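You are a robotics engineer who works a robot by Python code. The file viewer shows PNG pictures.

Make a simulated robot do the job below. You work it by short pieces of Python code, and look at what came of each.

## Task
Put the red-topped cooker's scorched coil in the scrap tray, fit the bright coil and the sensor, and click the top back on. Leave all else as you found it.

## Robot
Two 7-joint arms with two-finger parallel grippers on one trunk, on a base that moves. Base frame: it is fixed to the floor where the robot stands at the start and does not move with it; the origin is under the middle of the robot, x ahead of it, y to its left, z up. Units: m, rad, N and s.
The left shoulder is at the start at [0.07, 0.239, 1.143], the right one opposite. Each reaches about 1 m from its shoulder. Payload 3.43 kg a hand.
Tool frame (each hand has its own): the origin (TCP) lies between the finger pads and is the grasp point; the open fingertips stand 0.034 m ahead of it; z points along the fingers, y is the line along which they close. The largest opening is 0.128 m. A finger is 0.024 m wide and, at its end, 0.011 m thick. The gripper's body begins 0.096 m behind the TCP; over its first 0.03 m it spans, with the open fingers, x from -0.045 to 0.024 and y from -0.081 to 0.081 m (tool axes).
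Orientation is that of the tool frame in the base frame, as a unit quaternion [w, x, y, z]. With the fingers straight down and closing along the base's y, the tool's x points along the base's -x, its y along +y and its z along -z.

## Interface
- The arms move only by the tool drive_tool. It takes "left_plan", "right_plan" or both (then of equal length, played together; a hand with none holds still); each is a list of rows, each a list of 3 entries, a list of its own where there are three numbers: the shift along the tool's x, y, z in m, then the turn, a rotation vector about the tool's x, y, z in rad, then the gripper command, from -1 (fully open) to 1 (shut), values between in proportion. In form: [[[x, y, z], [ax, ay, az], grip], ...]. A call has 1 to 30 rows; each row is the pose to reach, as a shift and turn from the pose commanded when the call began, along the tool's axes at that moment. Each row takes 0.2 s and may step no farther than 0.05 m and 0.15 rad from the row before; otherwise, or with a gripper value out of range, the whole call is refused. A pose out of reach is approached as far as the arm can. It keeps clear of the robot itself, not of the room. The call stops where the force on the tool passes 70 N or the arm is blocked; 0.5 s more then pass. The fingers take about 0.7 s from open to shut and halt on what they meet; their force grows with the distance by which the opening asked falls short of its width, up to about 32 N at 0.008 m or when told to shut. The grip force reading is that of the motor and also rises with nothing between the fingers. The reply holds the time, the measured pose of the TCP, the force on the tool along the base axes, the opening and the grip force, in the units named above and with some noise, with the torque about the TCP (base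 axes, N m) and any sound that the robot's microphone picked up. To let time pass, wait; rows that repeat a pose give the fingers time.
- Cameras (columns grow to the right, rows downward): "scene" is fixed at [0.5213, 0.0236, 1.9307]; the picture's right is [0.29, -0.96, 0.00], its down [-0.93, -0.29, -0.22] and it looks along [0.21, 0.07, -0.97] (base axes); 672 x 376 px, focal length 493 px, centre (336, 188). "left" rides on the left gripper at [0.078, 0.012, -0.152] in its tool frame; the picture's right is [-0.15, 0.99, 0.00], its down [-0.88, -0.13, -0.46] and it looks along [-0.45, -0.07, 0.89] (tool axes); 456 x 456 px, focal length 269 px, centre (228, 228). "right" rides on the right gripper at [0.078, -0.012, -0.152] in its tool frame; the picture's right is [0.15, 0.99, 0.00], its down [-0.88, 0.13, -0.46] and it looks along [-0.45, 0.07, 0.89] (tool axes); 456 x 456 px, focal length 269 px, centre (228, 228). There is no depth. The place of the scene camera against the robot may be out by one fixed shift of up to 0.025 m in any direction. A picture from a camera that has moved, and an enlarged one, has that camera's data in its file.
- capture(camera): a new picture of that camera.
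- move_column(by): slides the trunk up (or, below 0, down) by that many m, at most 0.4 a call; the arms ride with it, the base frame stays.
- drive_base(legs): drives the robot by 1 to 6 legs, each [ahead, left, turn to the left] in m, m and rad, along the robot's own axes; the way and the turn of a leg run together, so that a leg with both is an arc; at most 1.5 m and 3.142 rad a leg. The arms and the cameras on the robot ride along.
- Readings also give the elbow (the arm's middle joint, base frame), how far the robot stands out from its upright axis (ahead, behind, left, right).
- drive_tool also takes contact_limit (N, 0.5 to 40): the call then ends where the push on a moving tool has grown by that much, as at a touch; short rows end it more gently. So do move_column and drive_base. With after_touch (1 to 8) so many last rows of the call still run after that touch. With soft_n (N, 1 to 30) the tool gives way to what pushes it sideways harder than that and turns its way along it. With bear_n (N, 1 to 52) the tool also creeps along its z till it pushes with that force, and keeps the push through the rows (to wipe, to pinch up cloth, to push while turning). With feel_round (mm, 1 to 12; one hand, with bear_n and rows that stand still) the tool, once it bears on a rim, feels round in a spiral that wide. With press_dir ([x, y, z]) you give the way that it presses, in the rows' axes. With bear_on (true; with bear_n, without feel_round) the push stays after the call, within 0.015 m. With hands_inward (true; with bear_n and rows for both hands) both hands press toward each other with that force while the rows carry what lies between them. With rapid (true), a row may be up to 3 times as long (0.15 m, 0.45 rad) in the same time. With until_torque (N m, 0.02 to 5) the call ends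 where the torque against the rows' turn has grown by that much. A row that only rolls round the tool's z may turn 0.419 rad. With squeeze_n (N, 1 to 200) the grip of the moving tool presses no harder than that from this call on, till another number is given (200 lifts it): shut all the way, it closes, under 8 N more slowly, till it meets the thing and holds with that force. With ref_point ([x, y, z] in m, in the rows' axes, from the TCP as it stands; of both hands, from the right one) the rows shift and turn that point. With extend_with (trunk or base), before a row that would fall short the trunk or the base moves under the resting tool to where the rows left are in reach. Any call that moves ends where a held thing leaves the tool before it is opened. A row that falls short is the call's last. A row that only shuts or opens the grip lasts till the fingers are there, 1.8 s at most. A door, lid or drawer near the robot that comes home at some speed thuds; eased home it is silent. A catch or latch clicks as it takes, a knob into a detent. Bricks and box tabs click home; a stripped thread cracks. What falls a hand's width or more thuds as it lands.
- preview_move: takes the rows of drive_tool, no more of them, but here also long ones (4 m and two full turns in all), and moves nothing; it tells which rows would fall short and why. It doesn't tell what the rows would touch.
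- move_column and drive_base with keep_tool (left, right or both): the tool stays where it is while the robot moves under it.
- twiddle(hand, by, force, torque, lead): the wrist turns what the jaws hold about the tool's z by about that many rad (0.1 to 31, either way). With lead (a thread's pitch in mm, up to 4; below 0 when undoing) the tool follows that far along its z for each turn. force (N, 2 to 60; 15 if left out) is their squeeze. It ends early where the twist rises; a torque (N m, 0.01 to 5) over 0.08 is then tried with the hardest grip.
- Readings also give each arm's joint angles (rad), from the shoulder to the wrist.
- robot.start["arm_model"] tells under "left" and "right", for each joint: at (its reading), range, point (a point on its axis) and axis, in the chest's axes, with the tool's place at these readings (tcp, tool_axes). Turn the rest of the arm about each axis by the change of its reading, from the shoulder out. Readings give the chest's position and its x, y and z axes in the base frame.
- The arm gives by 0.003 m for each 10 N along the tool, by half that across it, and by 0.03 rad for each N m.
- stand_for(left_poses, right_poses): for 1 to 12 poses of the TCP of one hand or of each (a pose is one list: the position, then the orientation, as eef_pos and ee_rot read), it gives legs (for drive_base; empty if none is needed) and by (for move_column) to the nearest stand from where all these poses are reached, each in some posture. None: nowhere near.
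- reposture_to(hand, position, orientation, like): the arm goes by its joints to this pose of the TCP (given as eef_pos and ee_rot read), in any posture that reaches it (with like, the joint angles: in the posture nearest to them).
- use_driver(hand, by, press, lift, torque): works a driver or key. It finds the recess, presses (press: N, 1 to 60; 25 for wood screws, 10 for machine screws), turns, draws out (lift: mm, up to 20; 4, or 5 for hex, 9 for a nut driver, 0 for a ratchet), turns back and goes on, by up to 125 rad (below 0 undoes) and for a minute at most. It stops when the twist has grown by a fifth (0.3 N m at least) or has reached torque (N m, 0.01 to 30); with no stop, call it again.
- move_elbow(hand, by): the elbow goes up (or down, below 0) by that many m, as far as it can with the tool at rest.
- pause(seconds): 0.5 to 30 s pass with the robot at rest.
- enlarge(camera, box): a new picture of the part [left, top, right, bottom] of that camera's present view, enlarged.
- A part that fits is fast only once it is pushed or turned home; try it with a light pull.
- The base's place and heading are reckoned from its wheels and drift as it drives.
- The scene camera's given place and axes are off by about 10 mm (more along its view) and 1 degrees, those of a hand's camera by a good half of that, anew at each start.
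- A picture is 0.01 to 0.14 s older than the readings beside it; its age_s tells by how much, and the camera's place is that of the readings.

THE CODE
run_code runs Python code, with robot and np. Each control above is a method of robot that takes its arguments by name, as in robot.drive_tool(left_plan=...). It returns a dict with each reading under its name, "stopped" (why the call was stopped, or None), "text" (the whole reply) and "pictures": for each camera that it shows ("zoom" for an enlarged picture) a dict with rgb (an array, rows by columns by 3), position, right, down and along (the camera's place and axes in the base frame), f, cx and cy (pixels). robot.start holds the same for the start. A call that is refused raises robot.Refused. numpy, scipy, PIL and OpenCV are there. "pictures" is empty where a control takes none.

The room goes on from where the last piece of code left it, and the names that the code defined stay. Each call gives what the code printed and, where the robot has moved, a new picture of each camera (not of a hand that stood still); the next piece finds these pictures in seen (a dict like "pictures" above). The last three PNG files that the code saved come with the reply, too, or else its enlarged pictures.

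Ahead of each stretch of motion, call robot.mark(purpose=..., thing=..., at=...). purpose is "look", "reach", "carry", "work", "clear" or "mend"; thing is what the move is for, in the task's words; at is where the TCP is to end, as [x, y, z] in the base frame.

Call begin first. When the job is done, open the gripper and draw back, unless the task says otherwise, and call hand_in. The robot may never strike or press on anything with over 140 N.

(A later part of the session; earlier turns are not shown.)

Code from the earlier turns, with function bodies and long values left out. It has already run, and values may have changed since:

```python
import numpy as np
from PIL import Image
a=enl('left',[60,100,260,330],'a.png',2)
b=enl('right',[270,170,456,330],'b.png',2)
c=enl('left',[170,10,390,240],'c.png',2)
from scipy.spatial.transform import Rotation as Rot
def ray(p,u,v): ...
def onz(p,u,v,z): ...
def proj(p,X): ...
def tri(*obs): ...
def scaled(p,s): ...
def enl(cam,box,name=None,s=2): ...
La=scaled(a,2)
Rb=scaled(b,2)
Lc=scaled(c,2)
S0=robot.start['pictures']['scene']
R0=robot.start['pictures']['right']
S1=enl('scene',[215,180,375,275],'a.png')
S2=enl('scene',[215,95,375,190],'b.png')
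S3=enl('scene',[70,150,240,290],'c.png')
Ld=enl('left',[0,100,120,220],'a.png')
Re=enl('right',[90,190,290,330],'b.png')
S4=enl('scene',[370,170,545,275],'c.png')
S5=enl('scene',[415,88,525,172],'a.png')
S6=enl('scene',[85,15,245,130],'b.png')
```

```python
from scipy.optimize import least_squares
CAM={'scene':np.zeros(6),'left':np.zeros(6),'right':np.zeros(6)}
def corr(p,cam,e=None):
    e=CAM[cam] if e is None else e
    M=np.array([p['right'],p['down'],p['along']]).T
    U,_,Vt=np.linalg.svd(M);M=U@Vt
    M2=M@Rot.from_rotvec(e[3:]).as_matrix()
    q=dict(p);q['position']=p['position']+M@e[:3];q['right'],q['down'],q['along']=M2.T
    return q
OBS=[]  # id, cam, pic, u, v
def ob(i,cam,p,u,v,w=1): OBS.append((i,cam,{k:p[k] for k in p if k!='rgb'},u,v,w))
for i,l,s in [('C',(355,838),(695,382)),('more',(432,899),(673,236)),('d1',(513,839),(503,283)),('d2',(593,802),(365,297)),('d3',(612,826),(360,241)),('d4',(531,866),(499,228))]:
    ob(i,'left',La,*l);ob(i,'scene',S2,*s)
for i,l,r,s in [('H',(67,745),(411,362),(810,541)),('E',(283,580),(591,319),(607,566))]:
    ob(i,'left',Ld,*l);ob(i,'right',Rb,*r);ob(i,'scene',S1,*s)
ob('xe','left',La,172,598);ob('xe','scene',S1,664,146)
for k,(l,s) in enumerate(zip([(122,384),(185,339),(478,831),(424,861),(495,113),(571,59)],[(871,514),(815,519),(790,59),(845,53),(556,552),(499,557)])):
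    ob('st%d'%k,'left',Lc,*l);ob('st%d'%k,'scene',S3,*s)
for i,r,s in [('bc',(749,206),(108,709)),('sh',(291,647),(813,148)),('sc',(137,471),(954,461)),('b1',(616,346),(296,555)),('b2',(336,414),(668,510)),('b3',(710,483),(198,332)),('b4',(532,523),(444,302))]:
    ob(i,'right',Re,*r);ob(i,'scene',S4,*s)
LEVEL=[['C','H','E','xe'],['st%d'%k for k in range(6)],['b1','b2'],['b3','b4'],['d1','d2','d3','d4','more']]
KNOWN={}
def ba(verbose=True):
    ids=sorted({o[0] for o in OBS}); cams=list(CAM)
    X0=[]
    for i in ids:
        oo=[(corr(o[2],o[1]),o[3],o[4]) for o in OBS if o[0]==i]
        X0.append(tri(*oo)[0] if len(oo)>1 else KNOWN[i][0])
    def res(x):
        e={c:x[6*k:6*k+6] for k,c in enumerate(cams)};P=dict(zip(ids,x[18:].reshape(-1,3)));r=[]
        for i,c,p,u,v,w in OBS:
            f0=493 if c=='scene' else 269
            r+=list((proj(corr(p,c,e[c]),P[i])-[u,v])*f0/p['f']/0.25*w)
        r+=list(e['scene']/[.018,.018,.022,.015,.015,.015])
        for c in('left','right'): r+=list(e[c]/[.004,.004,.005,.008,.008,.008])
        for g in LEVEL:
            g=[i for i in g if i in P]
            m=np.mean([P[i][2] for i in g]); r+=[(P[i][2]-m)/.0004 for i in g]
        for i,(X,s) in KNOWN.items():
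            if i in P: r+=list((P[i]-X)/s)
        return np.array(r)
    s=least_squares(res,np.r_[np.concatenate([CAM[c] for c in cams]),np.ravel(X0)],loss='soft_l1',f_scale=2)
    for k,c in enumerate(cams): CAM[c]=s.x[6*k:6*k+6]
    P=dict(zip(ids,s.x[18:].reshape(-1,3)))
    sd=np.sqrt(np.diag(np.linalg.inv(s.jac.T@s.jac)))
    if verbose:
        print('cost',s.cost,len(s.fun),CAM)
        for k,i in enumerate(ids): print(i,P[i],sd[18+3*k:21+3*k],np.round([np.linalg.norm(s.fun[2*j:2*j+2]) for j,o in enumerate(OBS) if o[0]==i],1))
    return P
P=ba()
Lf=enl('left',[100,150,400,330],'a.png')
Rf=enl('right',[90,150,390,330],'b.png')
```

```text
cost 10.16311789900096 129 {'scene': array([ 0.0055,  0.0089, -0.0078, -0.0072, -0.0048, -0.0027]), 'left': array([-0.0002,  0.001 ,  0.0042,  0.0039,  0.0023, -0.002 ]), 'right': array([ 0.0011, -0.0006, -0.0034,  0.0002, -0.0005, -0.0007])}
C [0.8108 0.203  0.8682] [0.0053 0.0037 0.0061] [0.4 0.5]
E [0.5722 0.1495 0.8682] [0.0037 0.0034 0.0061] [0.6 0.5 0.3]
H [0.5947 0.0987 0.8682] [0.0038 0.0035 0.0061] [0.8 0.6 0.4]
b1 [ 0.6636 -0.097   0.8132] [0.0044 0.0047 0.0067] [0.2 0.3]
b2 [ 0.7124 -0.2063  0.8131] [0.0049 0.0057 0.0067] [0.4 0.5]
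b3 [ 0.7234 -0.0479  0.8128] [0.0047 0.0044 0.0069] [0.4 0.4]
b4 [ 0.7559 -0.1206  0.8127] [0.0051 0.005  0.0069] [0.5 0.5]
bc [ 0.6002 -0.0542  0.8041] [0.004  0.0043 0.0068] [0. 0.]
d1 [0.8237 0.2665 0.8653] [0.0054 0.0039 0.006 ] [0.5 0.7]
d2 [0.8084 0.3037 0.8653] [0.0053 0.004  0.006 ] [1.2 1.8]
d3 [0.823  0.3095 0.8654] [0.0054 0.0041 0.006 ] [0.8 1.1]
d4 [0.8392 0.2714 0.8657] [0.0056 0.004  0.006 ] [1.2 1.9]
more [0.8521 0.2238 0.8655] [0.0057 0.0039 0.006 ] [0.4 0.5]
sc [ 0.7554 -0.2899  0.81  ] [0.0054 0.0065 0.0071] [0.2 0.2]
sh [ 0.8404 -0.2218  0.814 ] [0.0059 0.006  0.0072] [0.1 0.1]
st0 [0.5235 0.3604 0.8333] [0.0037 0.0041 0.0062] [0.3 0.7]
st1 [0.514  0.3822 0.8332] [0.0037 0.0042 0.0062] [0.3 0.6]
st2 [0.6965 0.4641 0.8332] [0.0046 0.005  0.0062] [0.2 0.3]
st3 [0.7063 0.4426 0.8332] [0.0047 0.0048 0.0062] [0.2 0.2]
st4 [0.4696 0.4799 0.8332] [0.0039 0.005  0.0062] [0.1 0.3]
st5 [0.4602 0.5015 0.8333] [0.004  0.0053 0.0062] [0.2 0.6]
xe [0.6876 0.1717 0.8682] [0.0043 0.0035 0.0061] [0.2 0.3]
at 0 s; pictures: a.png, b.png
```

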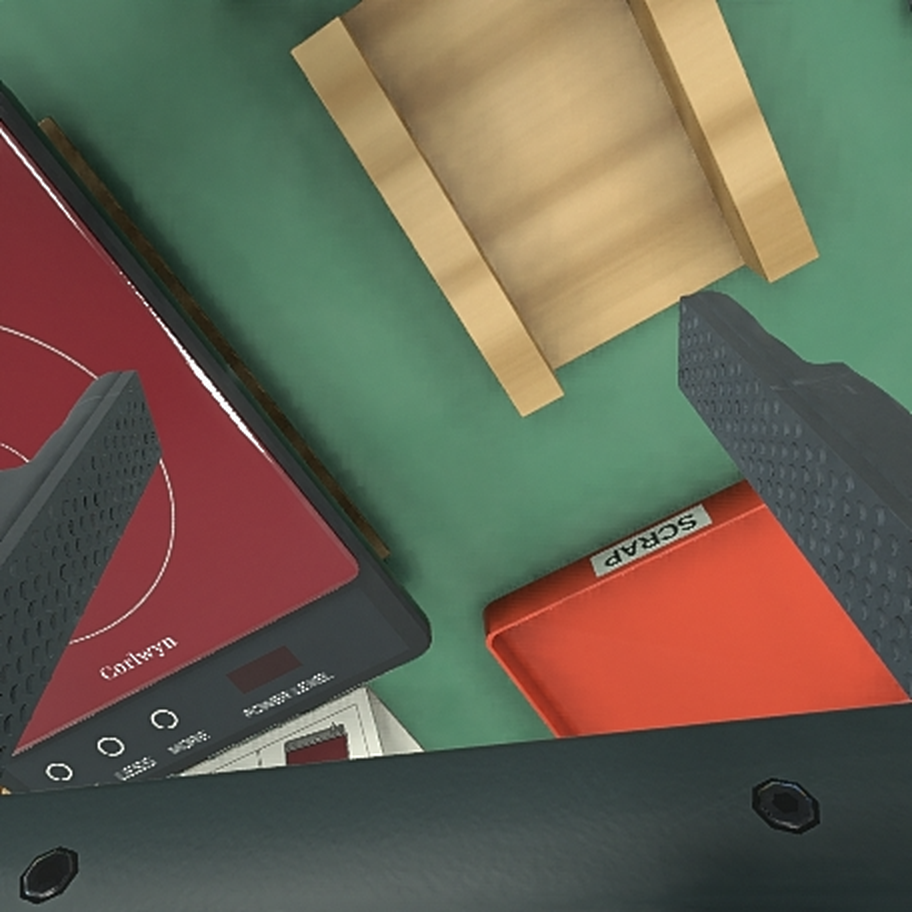

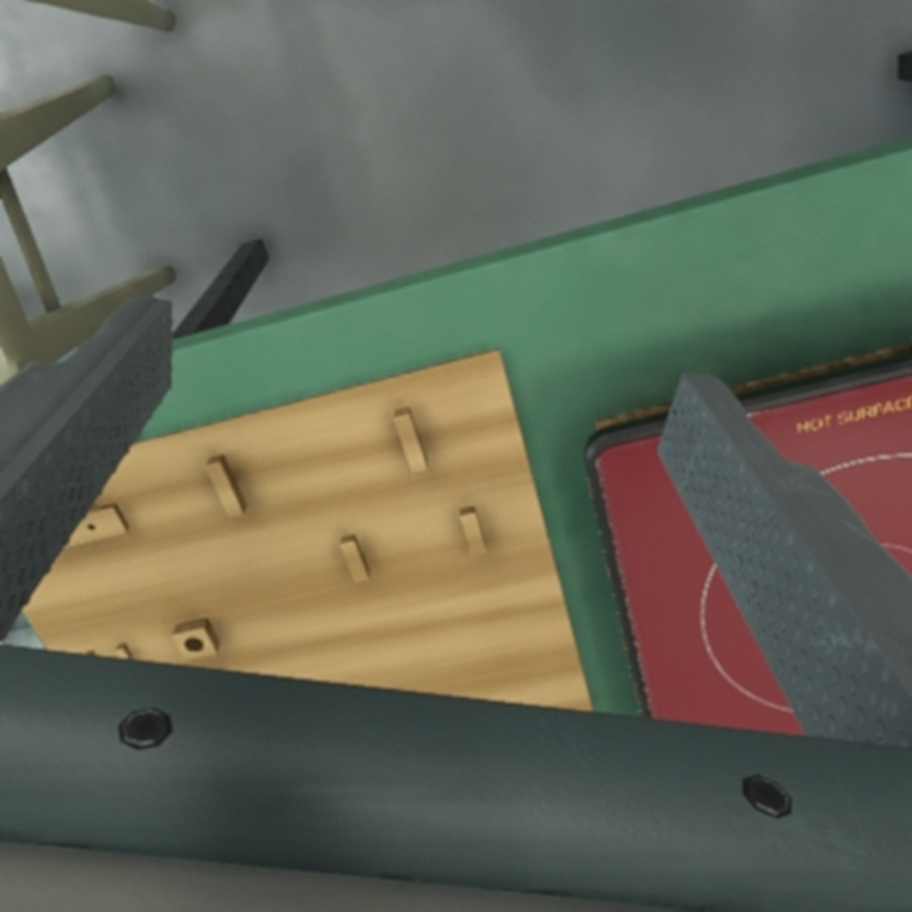

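```python
def q2R(q): return Rot.from_quat([q[1],q[2],q[3],q[0]]).as_matrix()
def R2q(R): q=Rot.from_matrix(R).as_quat(); return [q[3],q[0],q[1],q[2]]
st=robot.start
for h,p,pts in[('left',Lf,[(135,371),(161,455),(681,298),(680,385)]),('right',Rf,[(170,303),(170,385),(684,375),(658,452)])]:
    R=q2R(st[h+'_ee_rot']);t=np.array(st[h+'_eef_pos'])
    for (u,v),y in zip(pts,[-.064,-.064,.064,.064]):
        out=[]
        for pp in (p,corr(p,h)):
            o,d=ray(pp,u,v);o=R.T@(o-t);d=R.T@d
            out.append(o+d*(y-o[1])/d[1]); out.append(o+d*(.034-o[2])/d[2])
        print(h,*out)
def C(p,cam='scene'): return corr(p,cam)
cross=onz(C(S1),661.5,117.5,.8682);print('cross',cross)
zt=.862
l1=onz(C(S1),199,620,zt);l2=onz(C(S2),116,220,zt);r1=onz(C(S1),1216,510,zt);r2=onz(C(S2),1076,120,zt)
n1=onz(C(S1),260,686,zt);n2=onz(C(S1),1160,576,zt);f1=onz(C(S2),170,164,zt);f2=onz(C(S2),1015,71,zt)
for u,v in((l1,l2),(r1,r2),(n2,n1),(f2,f1)): print(np.degrees(np.arctan2(*(v-u)[1::-1])))
TH=np.radians(24.0)
def T(X):
    d=np.array(X)-[cross[0],cross[1],0]; return Rot.from_euler('z',-TH).apply(d)
for n in 'l1 l2 r1 r2 n1 n2 f1 f2'.split(): print(n,T(eval(n)))
for k in P: print(k,T(P[k]))
for n,uv in dict(c=(683,352),e1=(339,340),e2=(829,89),e3=(795,668),rimL=(373,345),rimR=(989,370),rimT=(670,64),rimB=(700,649),hubL=(600,350),hubR=(764,354),holeL=(656,352),holeR=(710,352),earL=(307,340)).items(): print(n,T(onz(C(S5),*uv,.825)))
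for uv in[(420,125),(1005,62),(1055,605),(435,672)]: print('tray',T(onz(C(S6),*uv,.835)))
print('tbl',T(onz(C(S4),1266,722,.8)),T(onz(C(S0),82,327,.8)),T(onz(C(S6),120,183,.8)),'sheet',T(onz(C(S0),263,101,.8)),T(onz(C(S0),433,83,.8)))
print('driver',T(onz(C(S3),455,683,.81)),T(onz(C(S3),938,625,.815)))
print('robot',T([0,0,0]),T(st['left_eef_pos']),T(st['right_eef_pos']))
print(st['arm_model'])
```

```text
left [ 0.0035 -0.064   0.0384] [ 0.0052 -0.0622  0.034 ] [ 0.0013 -0.064   0.0418] [ 0.0043 -0.0609  0.034 ]
left [-0.0211 -0.064   0.0378] [-0.0192 -0.0624  0.034 ] [-0.0234 -0.064   0.0415] [-0.0195 -0.061   0.034 ]
left [0.0144 0.064  0.0079] [0.0042 0.0723 0.034 ] [0.0121 0.064  0.0119] [0.0036 0.071  0.034 ]
left [-0.0055  0.064   0.0078] [-0.0189  0.0723  0.034 ] [-0.0077  0.064   0.0118] [-0.0191  0.0711  0.034 ]
right [ 0.0007 -0.064   0.0448] [ 0.0048 -0.0612  0.034 ] [ 0.0019 -0.064   0.0445] [ 0.006  -0.0612  0.034 ]
right [-0.0228 -0.064   0.0457] [-0.0169 -0.0609  0.034 ] [-0.0219 -0.064   0.0455] [-0.0161 -0.061   0.034 ]
right [0.0066 0.064  0.0292] [0.0048 0.066  0.034 ] [0.0095 0.064  0.0248] [0.006  0.0678 0.034 ]
right [-0.0155  0.064   0.0298] [-0.0176  0.0657  0.034 ] [-0.0123  0.064   0.0254] [-0.0167  0.0676  0.034 ]
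cross [0.6949 0.1748 0.8682]
24.29318894045288
24.14948351855462
114.23381980207078
113.91114496198946
l1 [-0.1235  0.1398  0.862 ]
l2 [0.1884 0.1414 0.862 ]
r1 [-0.1262 -0.1403  0.862 ]
r2 [ 0.1862 -0.1394  0.862 ]
n1 [-0.1433  0.1246  0.862 ]
n2 [-0.1423 -0.1227  0.862 ]
f1 [0.2038 0.1246 0.862 ]
f2 [ 0.2034 -0.1235  0.862 ]
C [ 0.1174 -0.0214  0.8682]
E [-0.1224  0.0269  0.8682]
H [-0.1225 -0.0287  0.8682]
b1 [-0.1391 -0.2355  0.8132]
b2 [-0.1391 -0.3552  0.8131]
b3 [-0.0645 -0.215   0.8128]
b4 [-0.0644 -0.2946  0.8127]
bc [-0.1797 -0.1707  0.8041]
d1 [0.155  0.0314 0.8653]
d2 [0.1561 0.0716 0.8653]
d3 [0.1717 0.071  0.8654]
d4 [0.1711 0.0296 0.8657]
more [ 0.1635 -0.0192  0.8655]
sc [-0.1338 -0.4491  0.81  ]
sh [-0.0284 -0.4214  0.814 ]
st0 [-0.0811  0.2393  0.8333]
st1 [-0.0809  0.2631  0.8332]
st2 [0.1191 0.2637 0.8332]
st3 [0.1193 0.2401 0.8332]
st4 [-0.0817  0.3704  0.8332]
st5 [-0.0815  0.394   0.8333]
xe [-0.008   0.0002  0.8682]
c [ 0.1227 -0.4313  0.825 ]
e1 [ 0.1367 -0.3414  0.825 ]
e2 [ 0.1914 -0.4831  0.825 ]
e3 [ 0.0338 -0.445   0.825 ]
rimL [ 0.1343 -0.3501  0.825 ]
rimR [ 0.1083 -0.5107  0.825 ]
rimT [ 0.2035 -0.4421  0.825 ]
rimB [ 0.0418 -0.4214  0.825 ]
hubL [ 0.1258 -0.4096  0.825 ]
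hubR [ 0.1196 -0.4524  0.825 ]
holeL [ 0.1236 -0.4242  0.825 ]
holeR [ 0.1219 -0.4384  0.825 ]
earL [ 0.1377 -0.333   0.825 ]
tray [0.4577 0.3718 0.835 ]
tray [0.4577 0.1511 0.835 ]
tray [0.2375 0.147  0.835 ]
tray [0.2383 0.3718 0.835 ]
tbl [-0.2264 -0.5352  0.8   ] [-0.2291  0.5021  0.8   ] [0.4685 0.502  0.8   ] sheet [0.258  0.0564 0.8   ] [ 0.2557 -0.3657  0.8   ]
driver [-0.1287  0.4234  0.81  ] [-0.1287  0.2192  0.815 ]
robot [-0.7059  0.123   0.    ] [-0.0113  0.2409  1.0525] [-0.2876 -0.1891  1.088 ]
{'left': {'at': [1.52681, 0.9629, -1.09066, 1.7188, -1.53135, 2.01114, -2.3836], 'range': [[-1.15192, 2.96706], [-0.40143, 2.56563], [-2.56563, 2.56563], [0.03491, 2.51327], [-2.86234, 2.86234], [-2.00713, 2.00713], [-3.00197, 3.00197]], 'point': [[0.0653, 0.1623, 0.0008], [0.0653, 0.2384, 0.0008], [0.1386, 0.3439, -0.002], [0.3341, 0.5735, 0.0055], [0.4265, 0.5306, 0.0533], [0.5761, 0.3881, 0.1518], [0.5766, 0.3881, 0.0968]], 'axis': [[0.0, -1.0, -0.0009], [0.0398, -0.0009, 0.9992], [-0.5707, -0.8209, 0.022], [0.3436, -0.263, -0.9015], [-0.6535, 0.6225, -0.4306], [0.6875, 0.7262, 0.0064], [-0.0079, -0.0013, 1.0]], 'slides': [False, False, False, False, False, False, False], 'tcp': [0.578, 0.3884, -0.0841], 'tool_axes': [[-1.0, 0.0001, -0.0079], [0.0, 1.0, 0.0013], [0.0079, 0.0013, -1.0]]}, 'right': {'at': [1.87204, 0.55955, -1.44112, 1.95721, -1.22382, 1.73556, -1.69803], 'range': [[-1.15192, 2.96706], [-0.40143, 2.56563], [-2.56563, 2.56563], [0.03491, 2.51327], [-2.86234, 2.86234], [-2.00713, 2.00713], [-3.00197, 3.00197]], 'point': [[0.0653, -0.1643, 0.0005], [0.0653, -0.2405, 0.0004], [0.1692, -0.3087, 0.0331], [0.4267, -0.4405, 0.1186], [0.4702, -0.3409, 0.1476], [0.4987, -0.117, 0.1855], [0.4991, -0.1169, 0.1305]], 'axis': [[0.0, -1.0, -0.0009], [0.3006, 0.0008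, -0.9538], [0.8083, -0.531, 0.2543], [-0.3635, -0.1105, 0.925], [0.1244, 0.9783, 0.1657], [-0.9918, 0.1273, -0.007], [0.0072, 0.0008, -1.0]], 'slides': [False, False, False, False, False, False, False], 'tcp': [0.5004, -0.1168, -0.0505], 'tool_axes': [[-1.0, 0.0005, -0.0072], [0.0005, 1.0, 0.0009], [0.0072, 0.0008, -1.0]]}}
at 0 s; pictures: none, as the robot has not moved
```

```python
def gam(p,name,g=0.55):
    Image.fromarray((255*(p['rgb']/255.)**g).astype(np.uint8)).save(name)
p=enl('right',[400,170,456,226]);gam(p,'a.png');Rg=p
p=enl('left',[65,100,140,175]);gam(p,'b.png');Lg=p
p=enl('right',[190,0,456,150]);gam(p,'c.png',.8)
print(tri((C(R0,'right'),311,42),(C(S0),287,357)),tri((C(R0,'right'),243,36),(C(S0),350,375)))
print(T(onz(C(R0,'right'),174,172,0)),T(onz(C(R0,'right'),387,112,0)))
```

```text
(array([0.2637, 0.1183, 0.2029]), [0.0119, 0.0119]) (array([ 0.2747, -0.1002,  0.1934]), [0.0082, 0.0082])
[-0.107  -0.5032  0.    ] [-0.1069  0.4624  0.    ]
at 0 s; pictures: a.png, b.png, c.png
```

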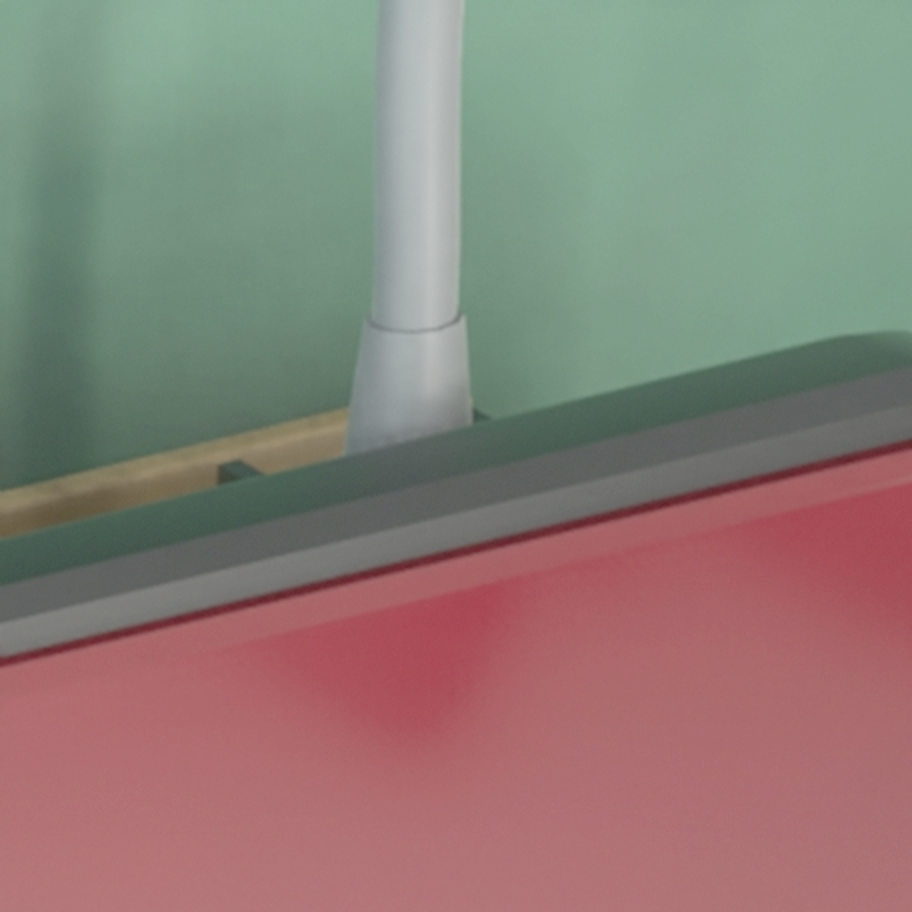

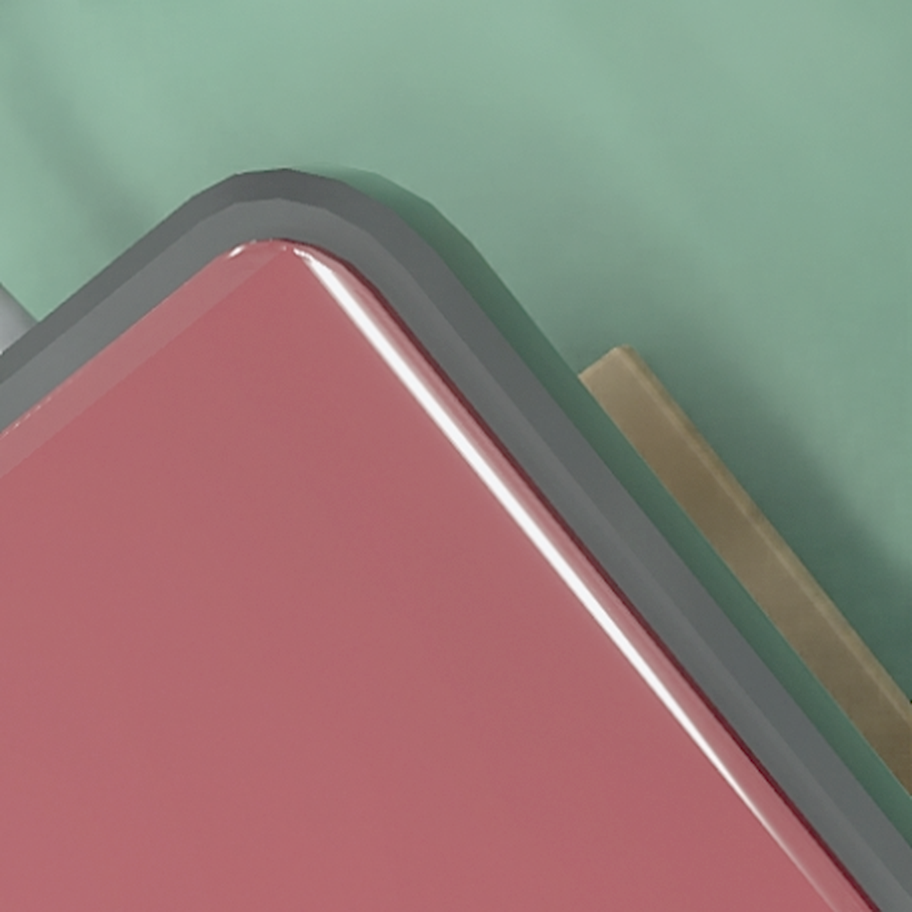

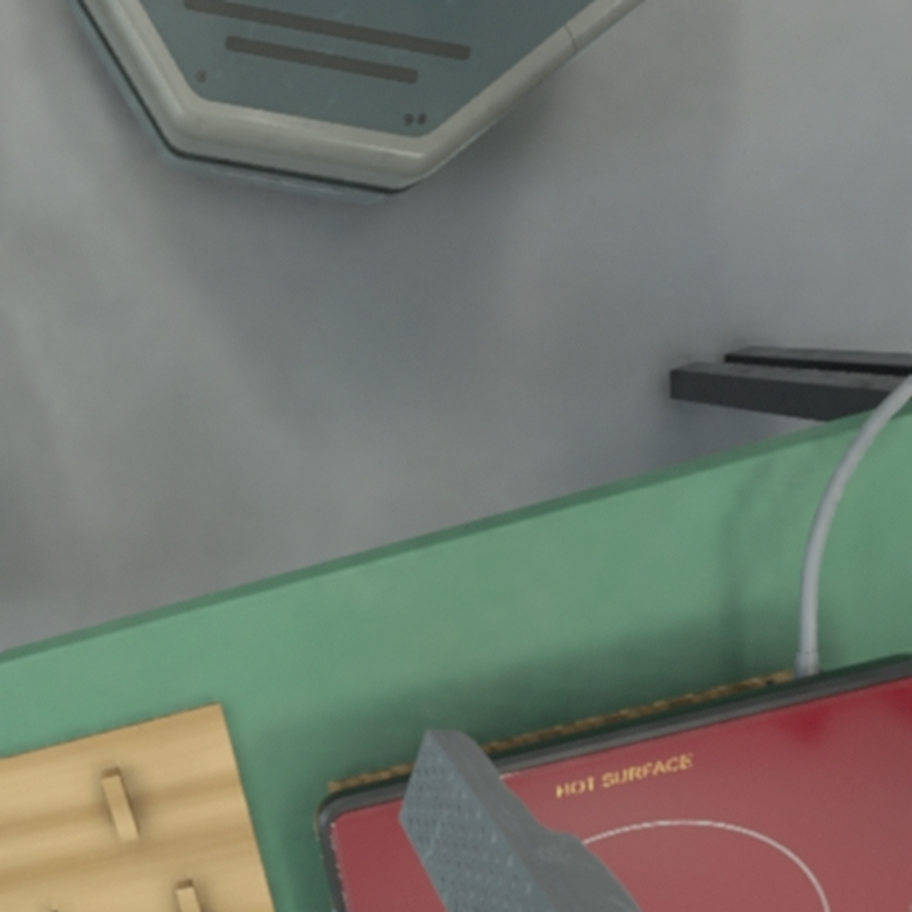

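```python
TH=np.radians(24.15); ORG=np.array([cross[0],cross[1],0])
def RT(): return Rot.from_euler('z',TH).as_matrix()
def T(X): return RT().T@(np.array(X)-ORG)
def B(X): return RT()@np.array(X)+ORG
def onT(p,u,v,ax,val):
    o,d=ray(p,u,v);o=T(o);d=RT().T@d
    return o+d*(val-o[ax])/d[ax]
for uv in[(570,500),(598,500),(643,500),(680,500)]: print(onT(C(Lg,'left'),*uv,1,.1403))
for uv in[(600,515),(600,481),(600,444),(600,393)]: print(onT(C(Rg,'right'),*uv,0,-.143))
AM=st['arm_model']
def fk(h,q):
    m=AM[h];R=np.eye(3);t=np.zeros(3);pts=[]
    for k in range(7):
        p=np.array(m['point'][k]);pts.append(R@p+t)
        Rk=Rot.from_rotvec(np.array(m['axis'][k])*(q[k]-m['at'][k])).as_matrix()
        t=R@(p-Rk@p)+t;R=R@Rk
    return R@np.array(m['tcp'])+t,R@np.array(m['tool_axes']).T,pts
def ik(h,p,R,q0):
    rg=np.array(AM[h]['range'])
    def f(q):
        a,b,_=fk(h,q);return np.r_[(a-p)*100,Rot.from_matrix(b@R.T).as_rotvec()*30,(q-q0)*0.05]
    s=least_squares(f,np.clip(q0,rg[:,0]+1e-3,rg[:,1]-1e-3),bounds=(rg[:,0],rg[:,1]))
    return s.x,np.linalg.norm(s.fun[:3])/100
def handR(az,lean):
    # az: direction (table axes) in which the hand presses; tool x looks that way, fingers lean that way
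    n=np.array([np.cos(az),np.sin(az),0]);up=np.array([0,0,1.])
    z=n*np.sin(lean)-up*np.cos(lean);x=n*np.cos(lean)+up*np.sin(lean)
    return np.array([x,np.cross(z,x),z]).T
d2r=np.radians
def test(rob,c,half,axis,lean,zc=1.14):
    Rr=Rot.from_euler('z',d2r(rob[2])).as_matrix()
    for h,s in(('left',0),('right',180)):
        a=d2r(axis+s);p=np.array(c)+half*np.array([np.cos(a),np.sin(a),0])
        q0=np.array(AM[h]['at']);q0[6]=-.8 if h=='left' else -0.5
        q,e=ik(h,Rr.T@(p-[rob[0],rob[1],zc]),Rr.T@handR(a+np.pi,d2r(lean)),q0)
        print(' ',h,np.round(q,2),round(e,4),'elbow',np.round(fk(h,q)[2][3],2))
for n,rob,c,half,ax in[('top',(-.55,.13,0),(.03,0,.88),.155,90),('stand',(-.55,.13,0),(.02,.317,.87),.155,90),('coil',(-.55,.13,0),(0,0,.87),.095,90),('tray',(-.42,.2,0),(.34,.26,.84),.095,90),('new',(-.5,-.1,-20),(.123,-.431,.85),.095,105),('new',(-.5,-.2,0),(.123,-.431,.85),.095,105)]:
    print(n);test(rob,c,half,ax,20)
```

```text
[-0.1025  0.1403  0.8757]
[-0.1015  0.1403  0.8704]
[-0.0998  0.1403  0.8615]
[-0.0984  0.1403  0.8538]
[-0.143   0.0893  0.8749]
[-0.143   0.0931  0.8691]
[-0.143   0.0973  0.8626]
[-0.143   0.1033  0.8533]
top
  left [ 1.18  0.45 -1.13  1.79 -1.74  1.56 -0.33] 0.0 elbow [ 0.44  0.4  -0.13]
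  right [ 1.47  1.   -1.54  1.8  -1.38  1.29 -0.81] 0.0 elbow [ 0.32 -0.58 -0.02]
stand
  left [ 1.12  1.06 -1.09  1.77 -1.48  1.49 -0.92] 0.0 elbow [ 0.28  0.6  -0.09]
  right [ 1.44  0.39 -1.53  1.76 -1.61  1.24 -0.21] 0.0 elbow [ 0.47 -0.37 -0.05]
coil
  left [ 1.16  0.34 -1.16  1.83 -1.82  1.57 -0.2 ] 0.0 elbow [ 0.45  0.35 -0.15]
  right [ 1.45  0.95 -1.55  1.94 -1.46  1.24 -0.61] 0.0 elbow [ 0.34 -0.57 -0.03]
tray
  left [ 1.27  0.41 -1.14  1.03 -1.66  1.5  -1.02] 0.0 elbow [ 0.46  0.38 -0.1 ]
  right [ 1.44  0.24 -1.53  0.96 -1.41  1.28 -0.9 ] 0.0 elbow [ 0.49 -0.31 -0.05]
new
  left [ 1.13  0.3  -1.12  1.65 -2.06  1.55  0.22] 0.0 elbow [ 0.45  0.34 -0.16]
  right [ 1.45  0.33 -1.5   0.74 -1.33  1.58 -1.78] 0.0 elbow [ 0.48 -0.35 -0.05]
new
  left [ 1.17  0.09 -1.2   1.54 -2.    1.52  0.  ] 0.0 elbow [ 0.47  0.25 -0.15]
  right [ 1.41  0.87 -1.5   1.41 -1.32  1.42 -1.33] 0.0 elbow [ 0.36 -0.55 -0.04]
at 0 s; pictures: none, as the robot has not moved
```

```python
ST=dict(st)
def upd(r,show=True):
    for k in r:
        if k!='pictures': ST[k]=r[k]
    if show: print(r['text'])
    return r
def leg_to(xy,head):
    x,y,h=ST['robot x, y, heading'];th=head-h
    d=Rot.from_euler('z',-h).apply([xy[0]-x,xy[1]-y,0])[:2]
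    if abs(th)>1e-4:
        V=np.array([[np.sin(th),-(1-np.cos(th))],[1-np.cos(th),np.sin(th)]])/th;d=np.linalg.solve(V,d)
    return [float(d[0]),float(d[1]),float(th)]
TOP0=[enl('scene',b,s=1) for b in([215,225,327,288],[285,215,397,278],[205,95,317,158],[275,85,387,148],[238,163,350,226])]
leg=leg_to(B([-.55,.08,0]),TH);print(leg)
robot.mark(purpose='reach',thing="cooker's top",at=list(ST['left_eef_pos']))
r=upd(robot.drive_base(legs=[leg],keep_tool='left'))
```

```text
[0.1636621563812312, -0.011464274914982569, 0.42149701435663056]
time_s: 4.1
left_eef_pos: [0.5831, 0.3903, 1.0536]
left_ee_rot: [-0.001, -0.003, 1.0, 0.001]
left_wrist_force: [1.1, -0.4, 0.8]
left_wrist_torque: [0.02, 0.02, 0.0]
left_finger_gap: 0.1282
left_grip_force: 0.0
left_joint angles: [1.546, 0.586, -1.107, 1.939, -1.426, 2.0, -2.185]
left_elbow: [0.3758, 0.619, 1.1473]
right_eef_pos: [0.6707, 0.1267, 1.0885]
right_ee_rot: [0.0, -0.211, 0.977, -0.001]
right_wrist_force: [0.8, -0.6, 0.1]
right_wrist_torque: [0.06, 0.01, 0.01]
right_finger_gap: 0.128
right_grip_force: 0.0
right_joint angles: [1.873, 0.559, -1.442, 1.958, -1.223, 1.737, -1.696]
right_elbow: [0.7322, -0.1982, 1.2609]
trunk travel left (down, up): [-0.623, 0.317]
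robot x, y, heading: [0.1559, 0.0232, 0.425]
stands out: [0.586, 0.299, 0.532, 0.51]
chest position: [0.1632, 0.0244, 1.1426]
chest axes: [[0.9106, 0.4132, -0.004], [-0.4132, 0.9106, 0.0001], [0.0037, 0.0016, 1.0]]
at 4 s; pictures: scene, right, left, 027_zoom.png, 028_zoom.png, 029_zoom.png
```

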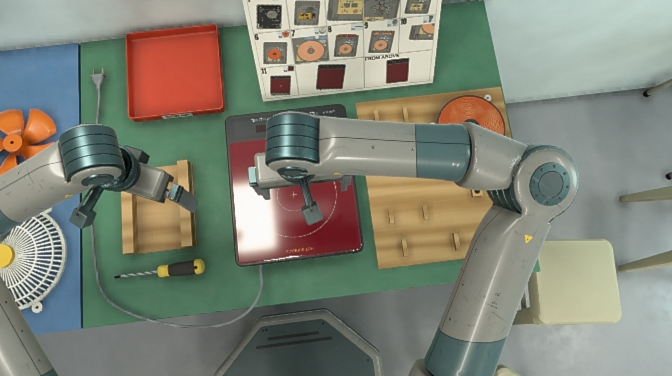

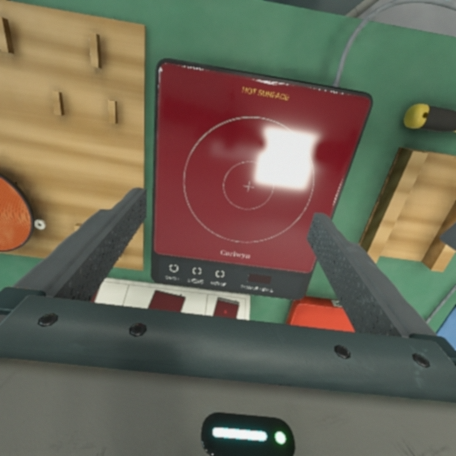

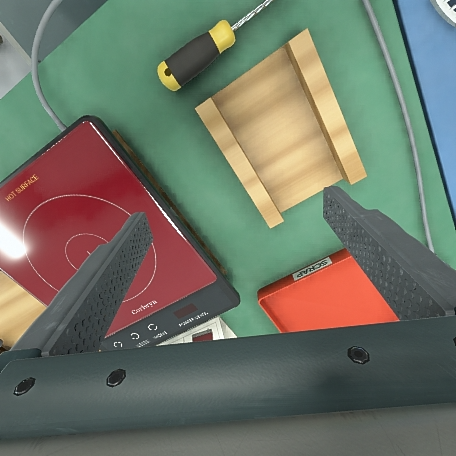

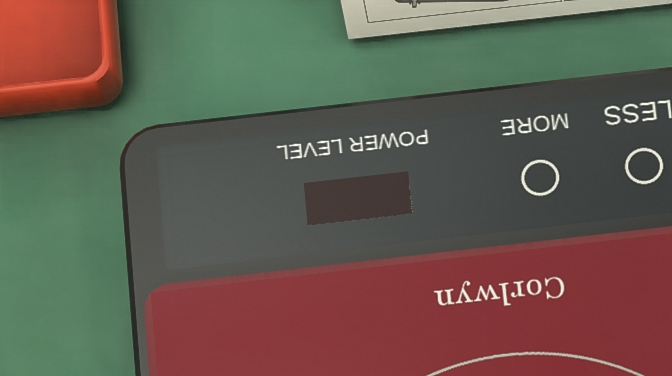

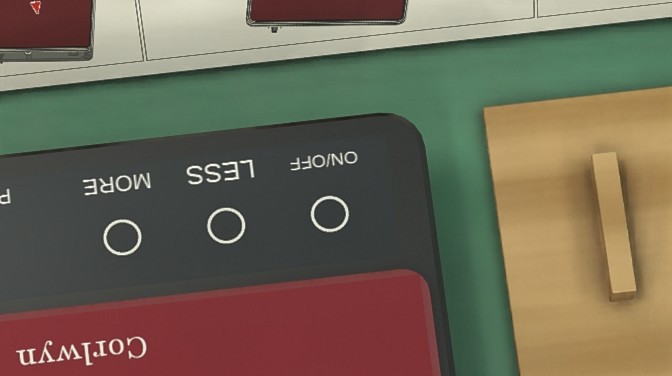

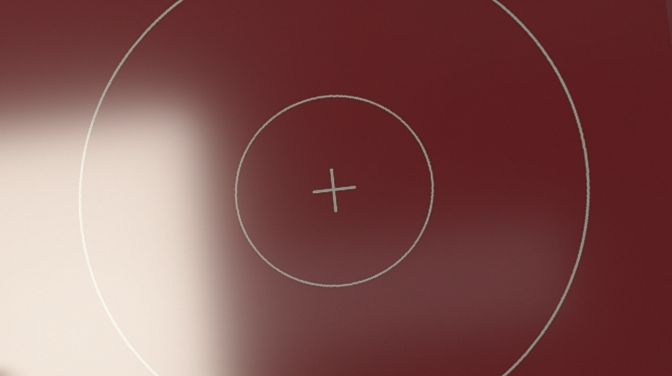

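```python
R1a=enl('right',[140,60,380,300],'a.png')
R1b=enl('right',[0,10,250,260],'b.png')
L1a=enl('left',[0,150,220,370],'c.png')
L1b=enl('left',[170,10,390,240])
R1c=enl('right',[280,140,456,340])
```

```text
at 4 s; pictures: a.png, b.png, c.png
```

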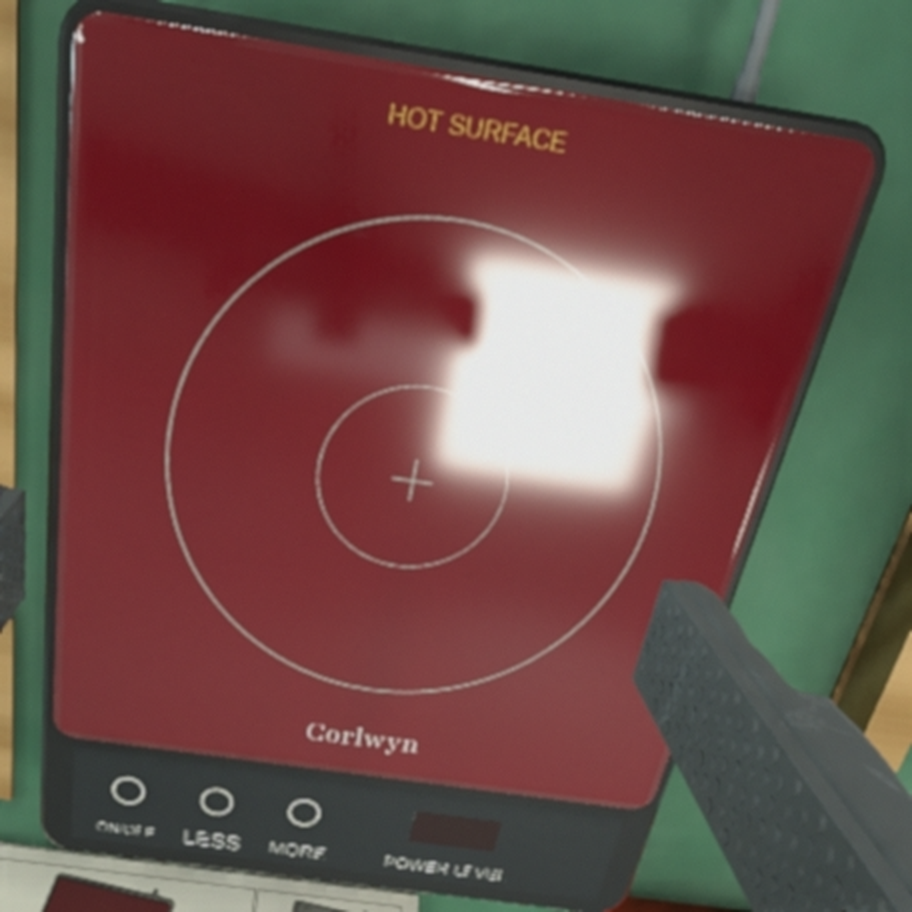

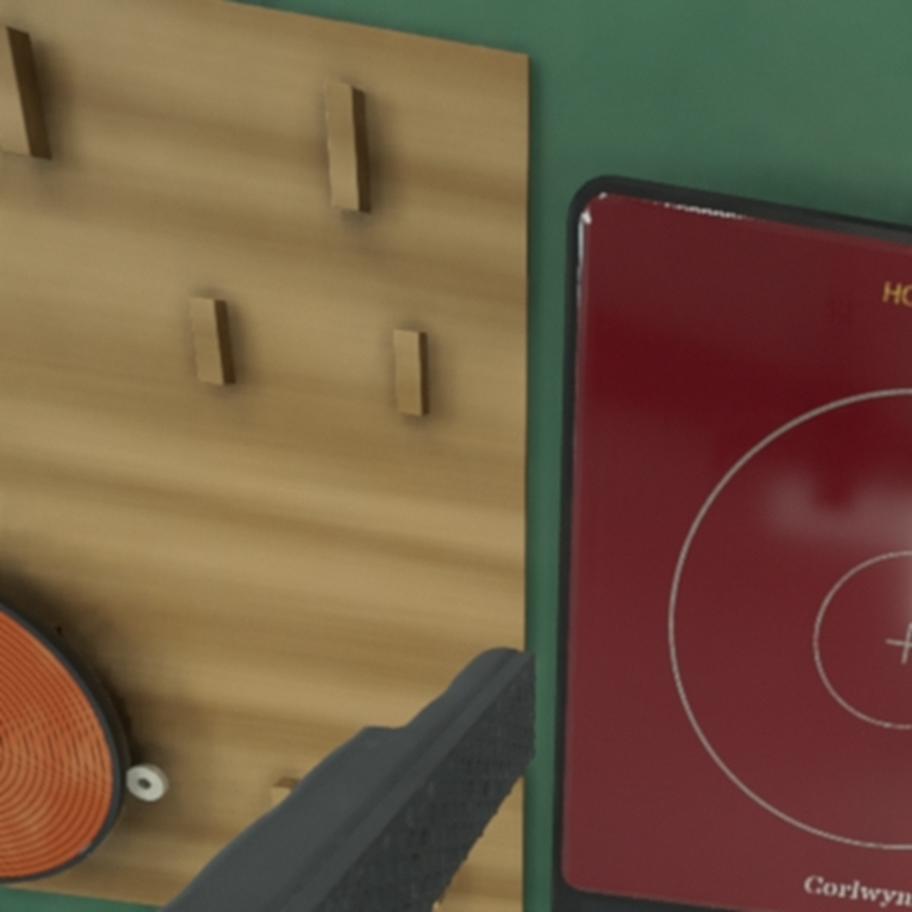

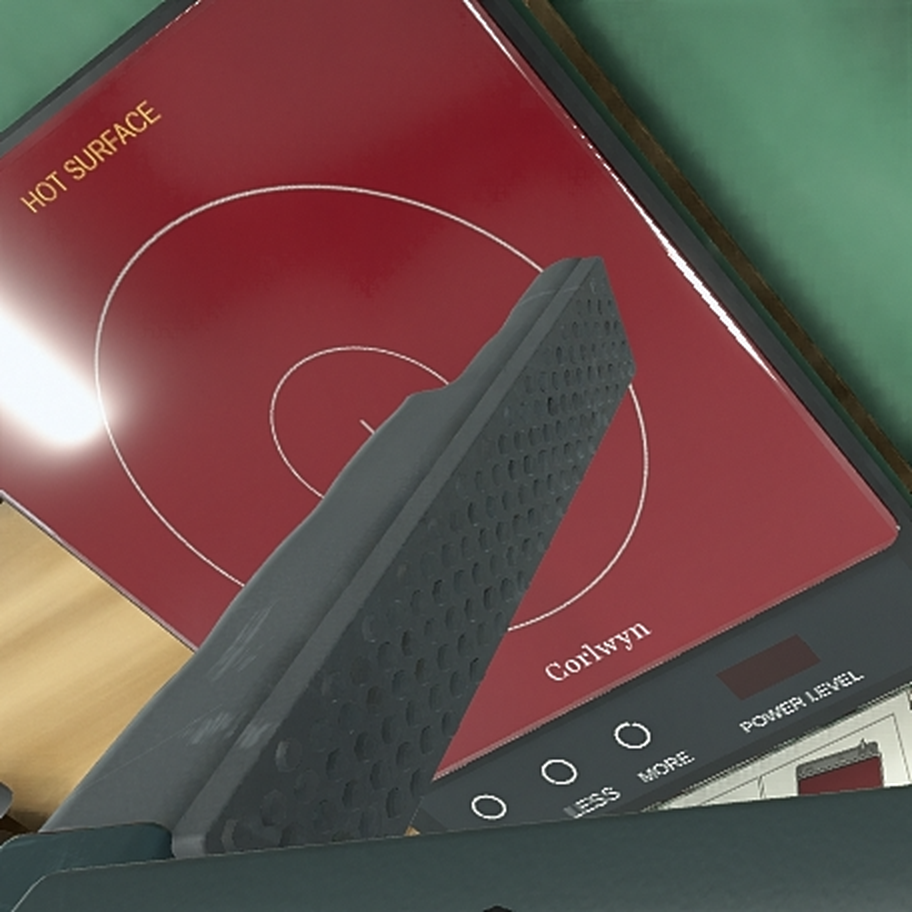

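```python
Image.fromarray(L1b['rgb']).save('a.png');Image.fromarray(R1c['rgb']).save('b.png')
S8=enl('scene',[150,160,260,225],'c.png')
```

```text
at 4 s; pictures: a.png, b.png, c.png
```

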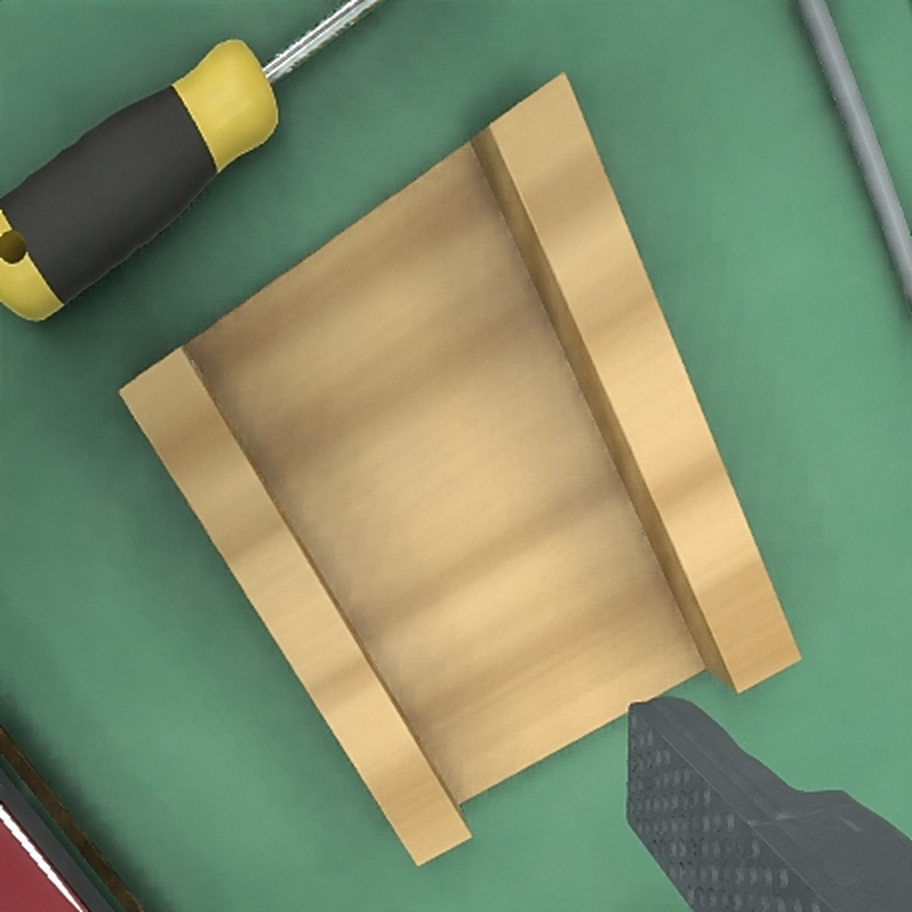

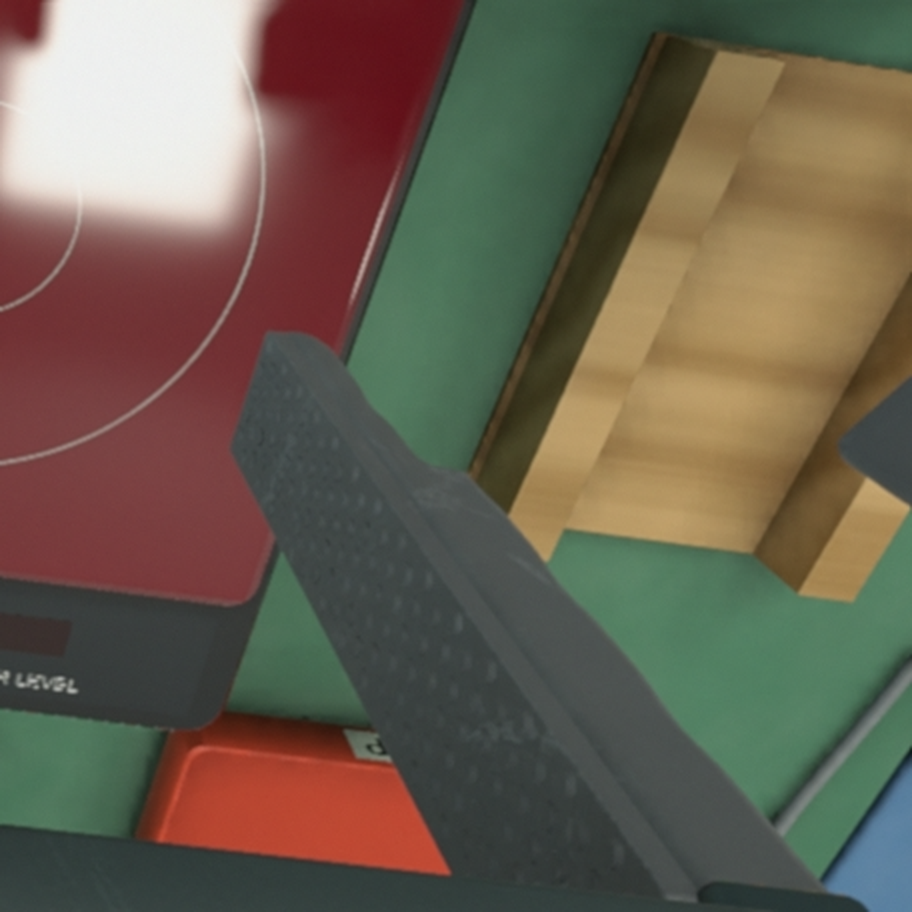

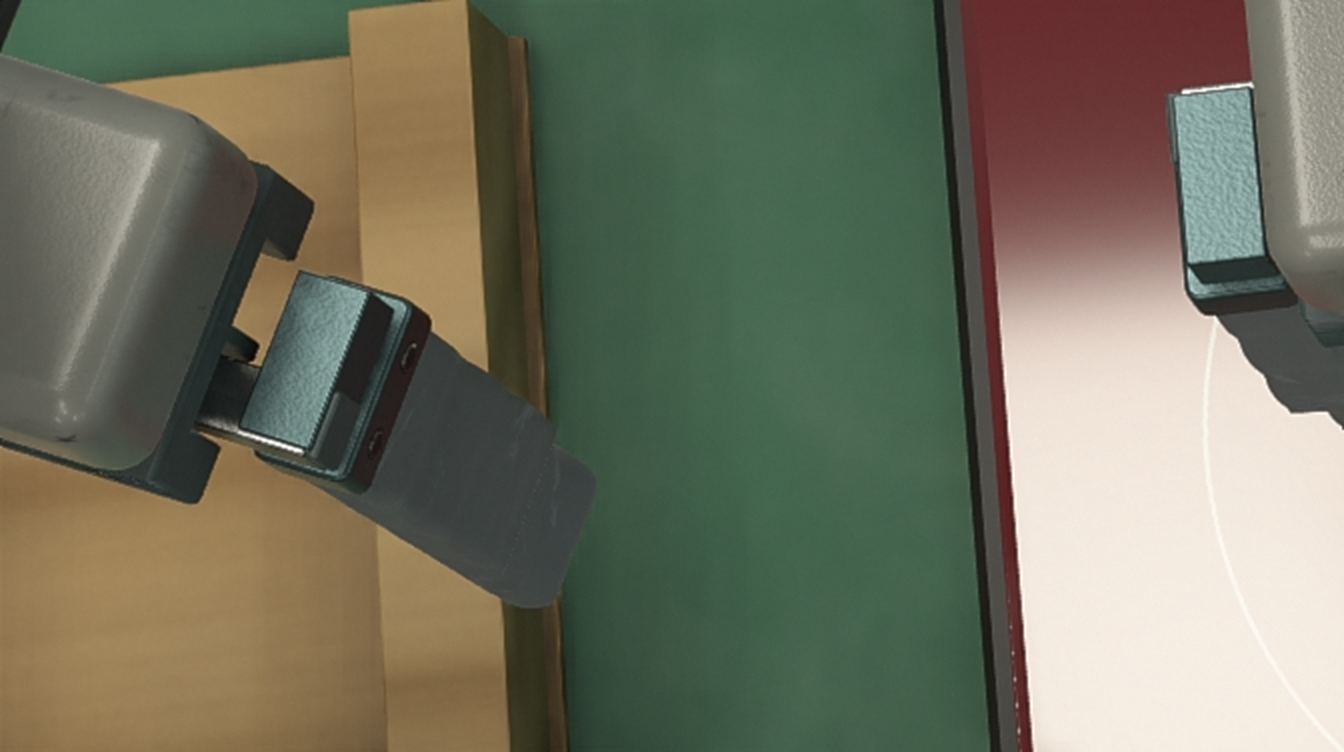

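```python
from scipy.spatial.transform import Slerp
HS=('left','right')
GRIP={'left':-1.,'right':-1.}
def pose(h): return T(ST[h+'_eef_pos']),RT().T@q2R(ST[h+'_ee_rot'])
def gapcmd(g): return float(1-2*g/.128)
def ease(n):
    t=np.arange(1,n+1)/n; return 0.5*t+0.5*(3*t**2-2*t**3)
def bez(pts,s):
    pts=[np.array(p,float) for p in pts]
    while len(pts)>1: pts=[a+(b-a)*s for a,b in zip(pts,pts[1:])]
    return pts[0]
def rows_to(h,p,R=None,g=None,via=(),n=10,rs=(0,1)):
    p0,R0_=pose(h);R=R0_ if R is None else R
    rv=Rot.from_matrix(R0_.T@R).as_rotvec();g0=GRIP[h];g=g0 if g is None else g
    out=[]
    for s in ease(n):
        sr=np.clip((s-rs[0])/(rs[1]-rs[0]),0,1)
        out.append([(R0_.T@(bez([p0,*via,p],s)-p0)).tolist(),(rv*sr).tolist(),float(g)])
    return out
def brief(r):
    print('t',r['time_s'],'stopped',r['stopped'])
    for h in HS:
        p,R=pose(h);print(h,p,'z',R[:,2],'y',R[:,1],'F',RT().T@ST[h+'_wrist_force'],'M',RT().T@ST[h+'_wrist_torque'],'gap',ST[h+'_finger_gap'],ST[h+'_grip_force'])
    known=('time_s','left_','right_','trunk','robot x','stands','chest')
    for l in r['text'].split('\n'):
        if not l.startswith(known): print(l)
def go(left=None,right=None,check=False,**kw):
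    a={}
    if left is not None: a['left_plan']=left
    if right is not None: a['right_plan']=right
    if check: print(robot.preview_move(**a)['text']);return
    r=robot.drive_tool(**a,**kw);upd(r,False)
    if left is not None: GRIP['left']=left[-1][2]
    if right is not None: GRIP['right']=right[-1][2]
    brief(r);return r
def mark(purpose,thing,at): robot.mark(purpose=purpose,thing=thing,at=[float(v) for v in B(at)])
RL=handR(d2r(-90),d2r(15));RR=handR(d2r(90),d2r(15))
pl=rows_to('left',[.025,.22,.93],RL,n=16)
pr=rows_to('right',[.025,-.22,.93],RR,via=[[0,-.22,1.07]],n=16)
go(pl,pr,check=True)
```

```text
every row is in reach
at 4 s; pictures: scene
```

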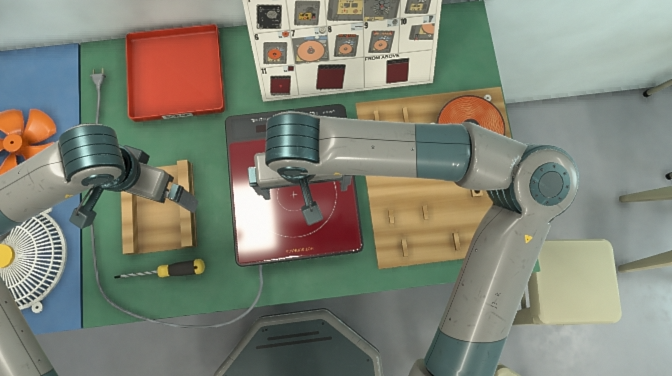

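```python
mark('reach',"cooker's top",[.025,-.22,.93])
r=go(pl,pr)
```

```text
Traceback (most recent call last):
  File "code15", line 3, in <module>
    r=go(pl,pr)
  File "code14", line 33, in go
    r=robot.drive_tool(**a,**kw);upd(r,False)
Refused: row 7 steps farther than a row can; nothing moved
at 4 s; pictures: scene
```

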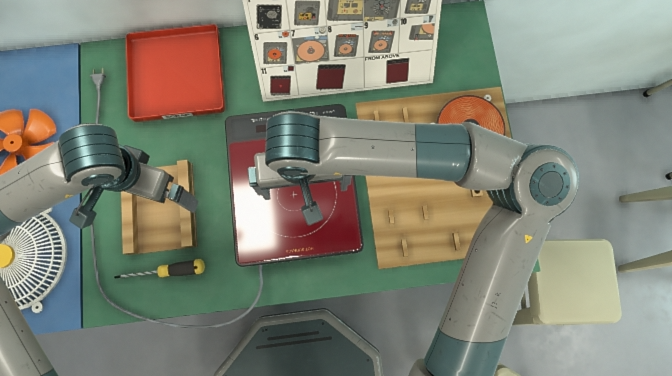

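```python
pl=rows_to('left',[.025,.22,.93],RL,n=18)
pr=rows_to('right',[.025,-.22,.93],RR,via=[[0,-.22,1.07]],n=18)
mark('reach',"cooker's top",[.025,-.22,.93])
r=go(pl,pr)
L2a=enl('left',[0,0,456,456]);gam(L2a,'a.png',.7)
R2a=enl('right',[0,0,456,456]);gam(R2a,'b.png',.7)
```

```text
t 9.2 stopped None
left [0.0228 0.2199 0.9297] z [ 0.0009 -0.257  -0.9664] y [-1.      0.0003 -0.001 ] F [0.7426 0.4342 0.    ] M [-0.0182  0.0082  0.02  ] gap 0.1282 0.0
right [ 0.0238 -0.2192  0.9309] z [-0.0013  0.2569 -0.9664] y [ 1.      0.0025 -0.0007] F [-0.0912  0.0409 -0.1   ] M [0.0132 0.005  0.    ] gap 0.128 0.1
left joints allow a turn about the tool's z of: [2.618, -3.316]
right joints allow a turn about the tool's z of: [3.84, -2.269]
at 9 s; pictures: scene, right, left, a.png, b.png
```

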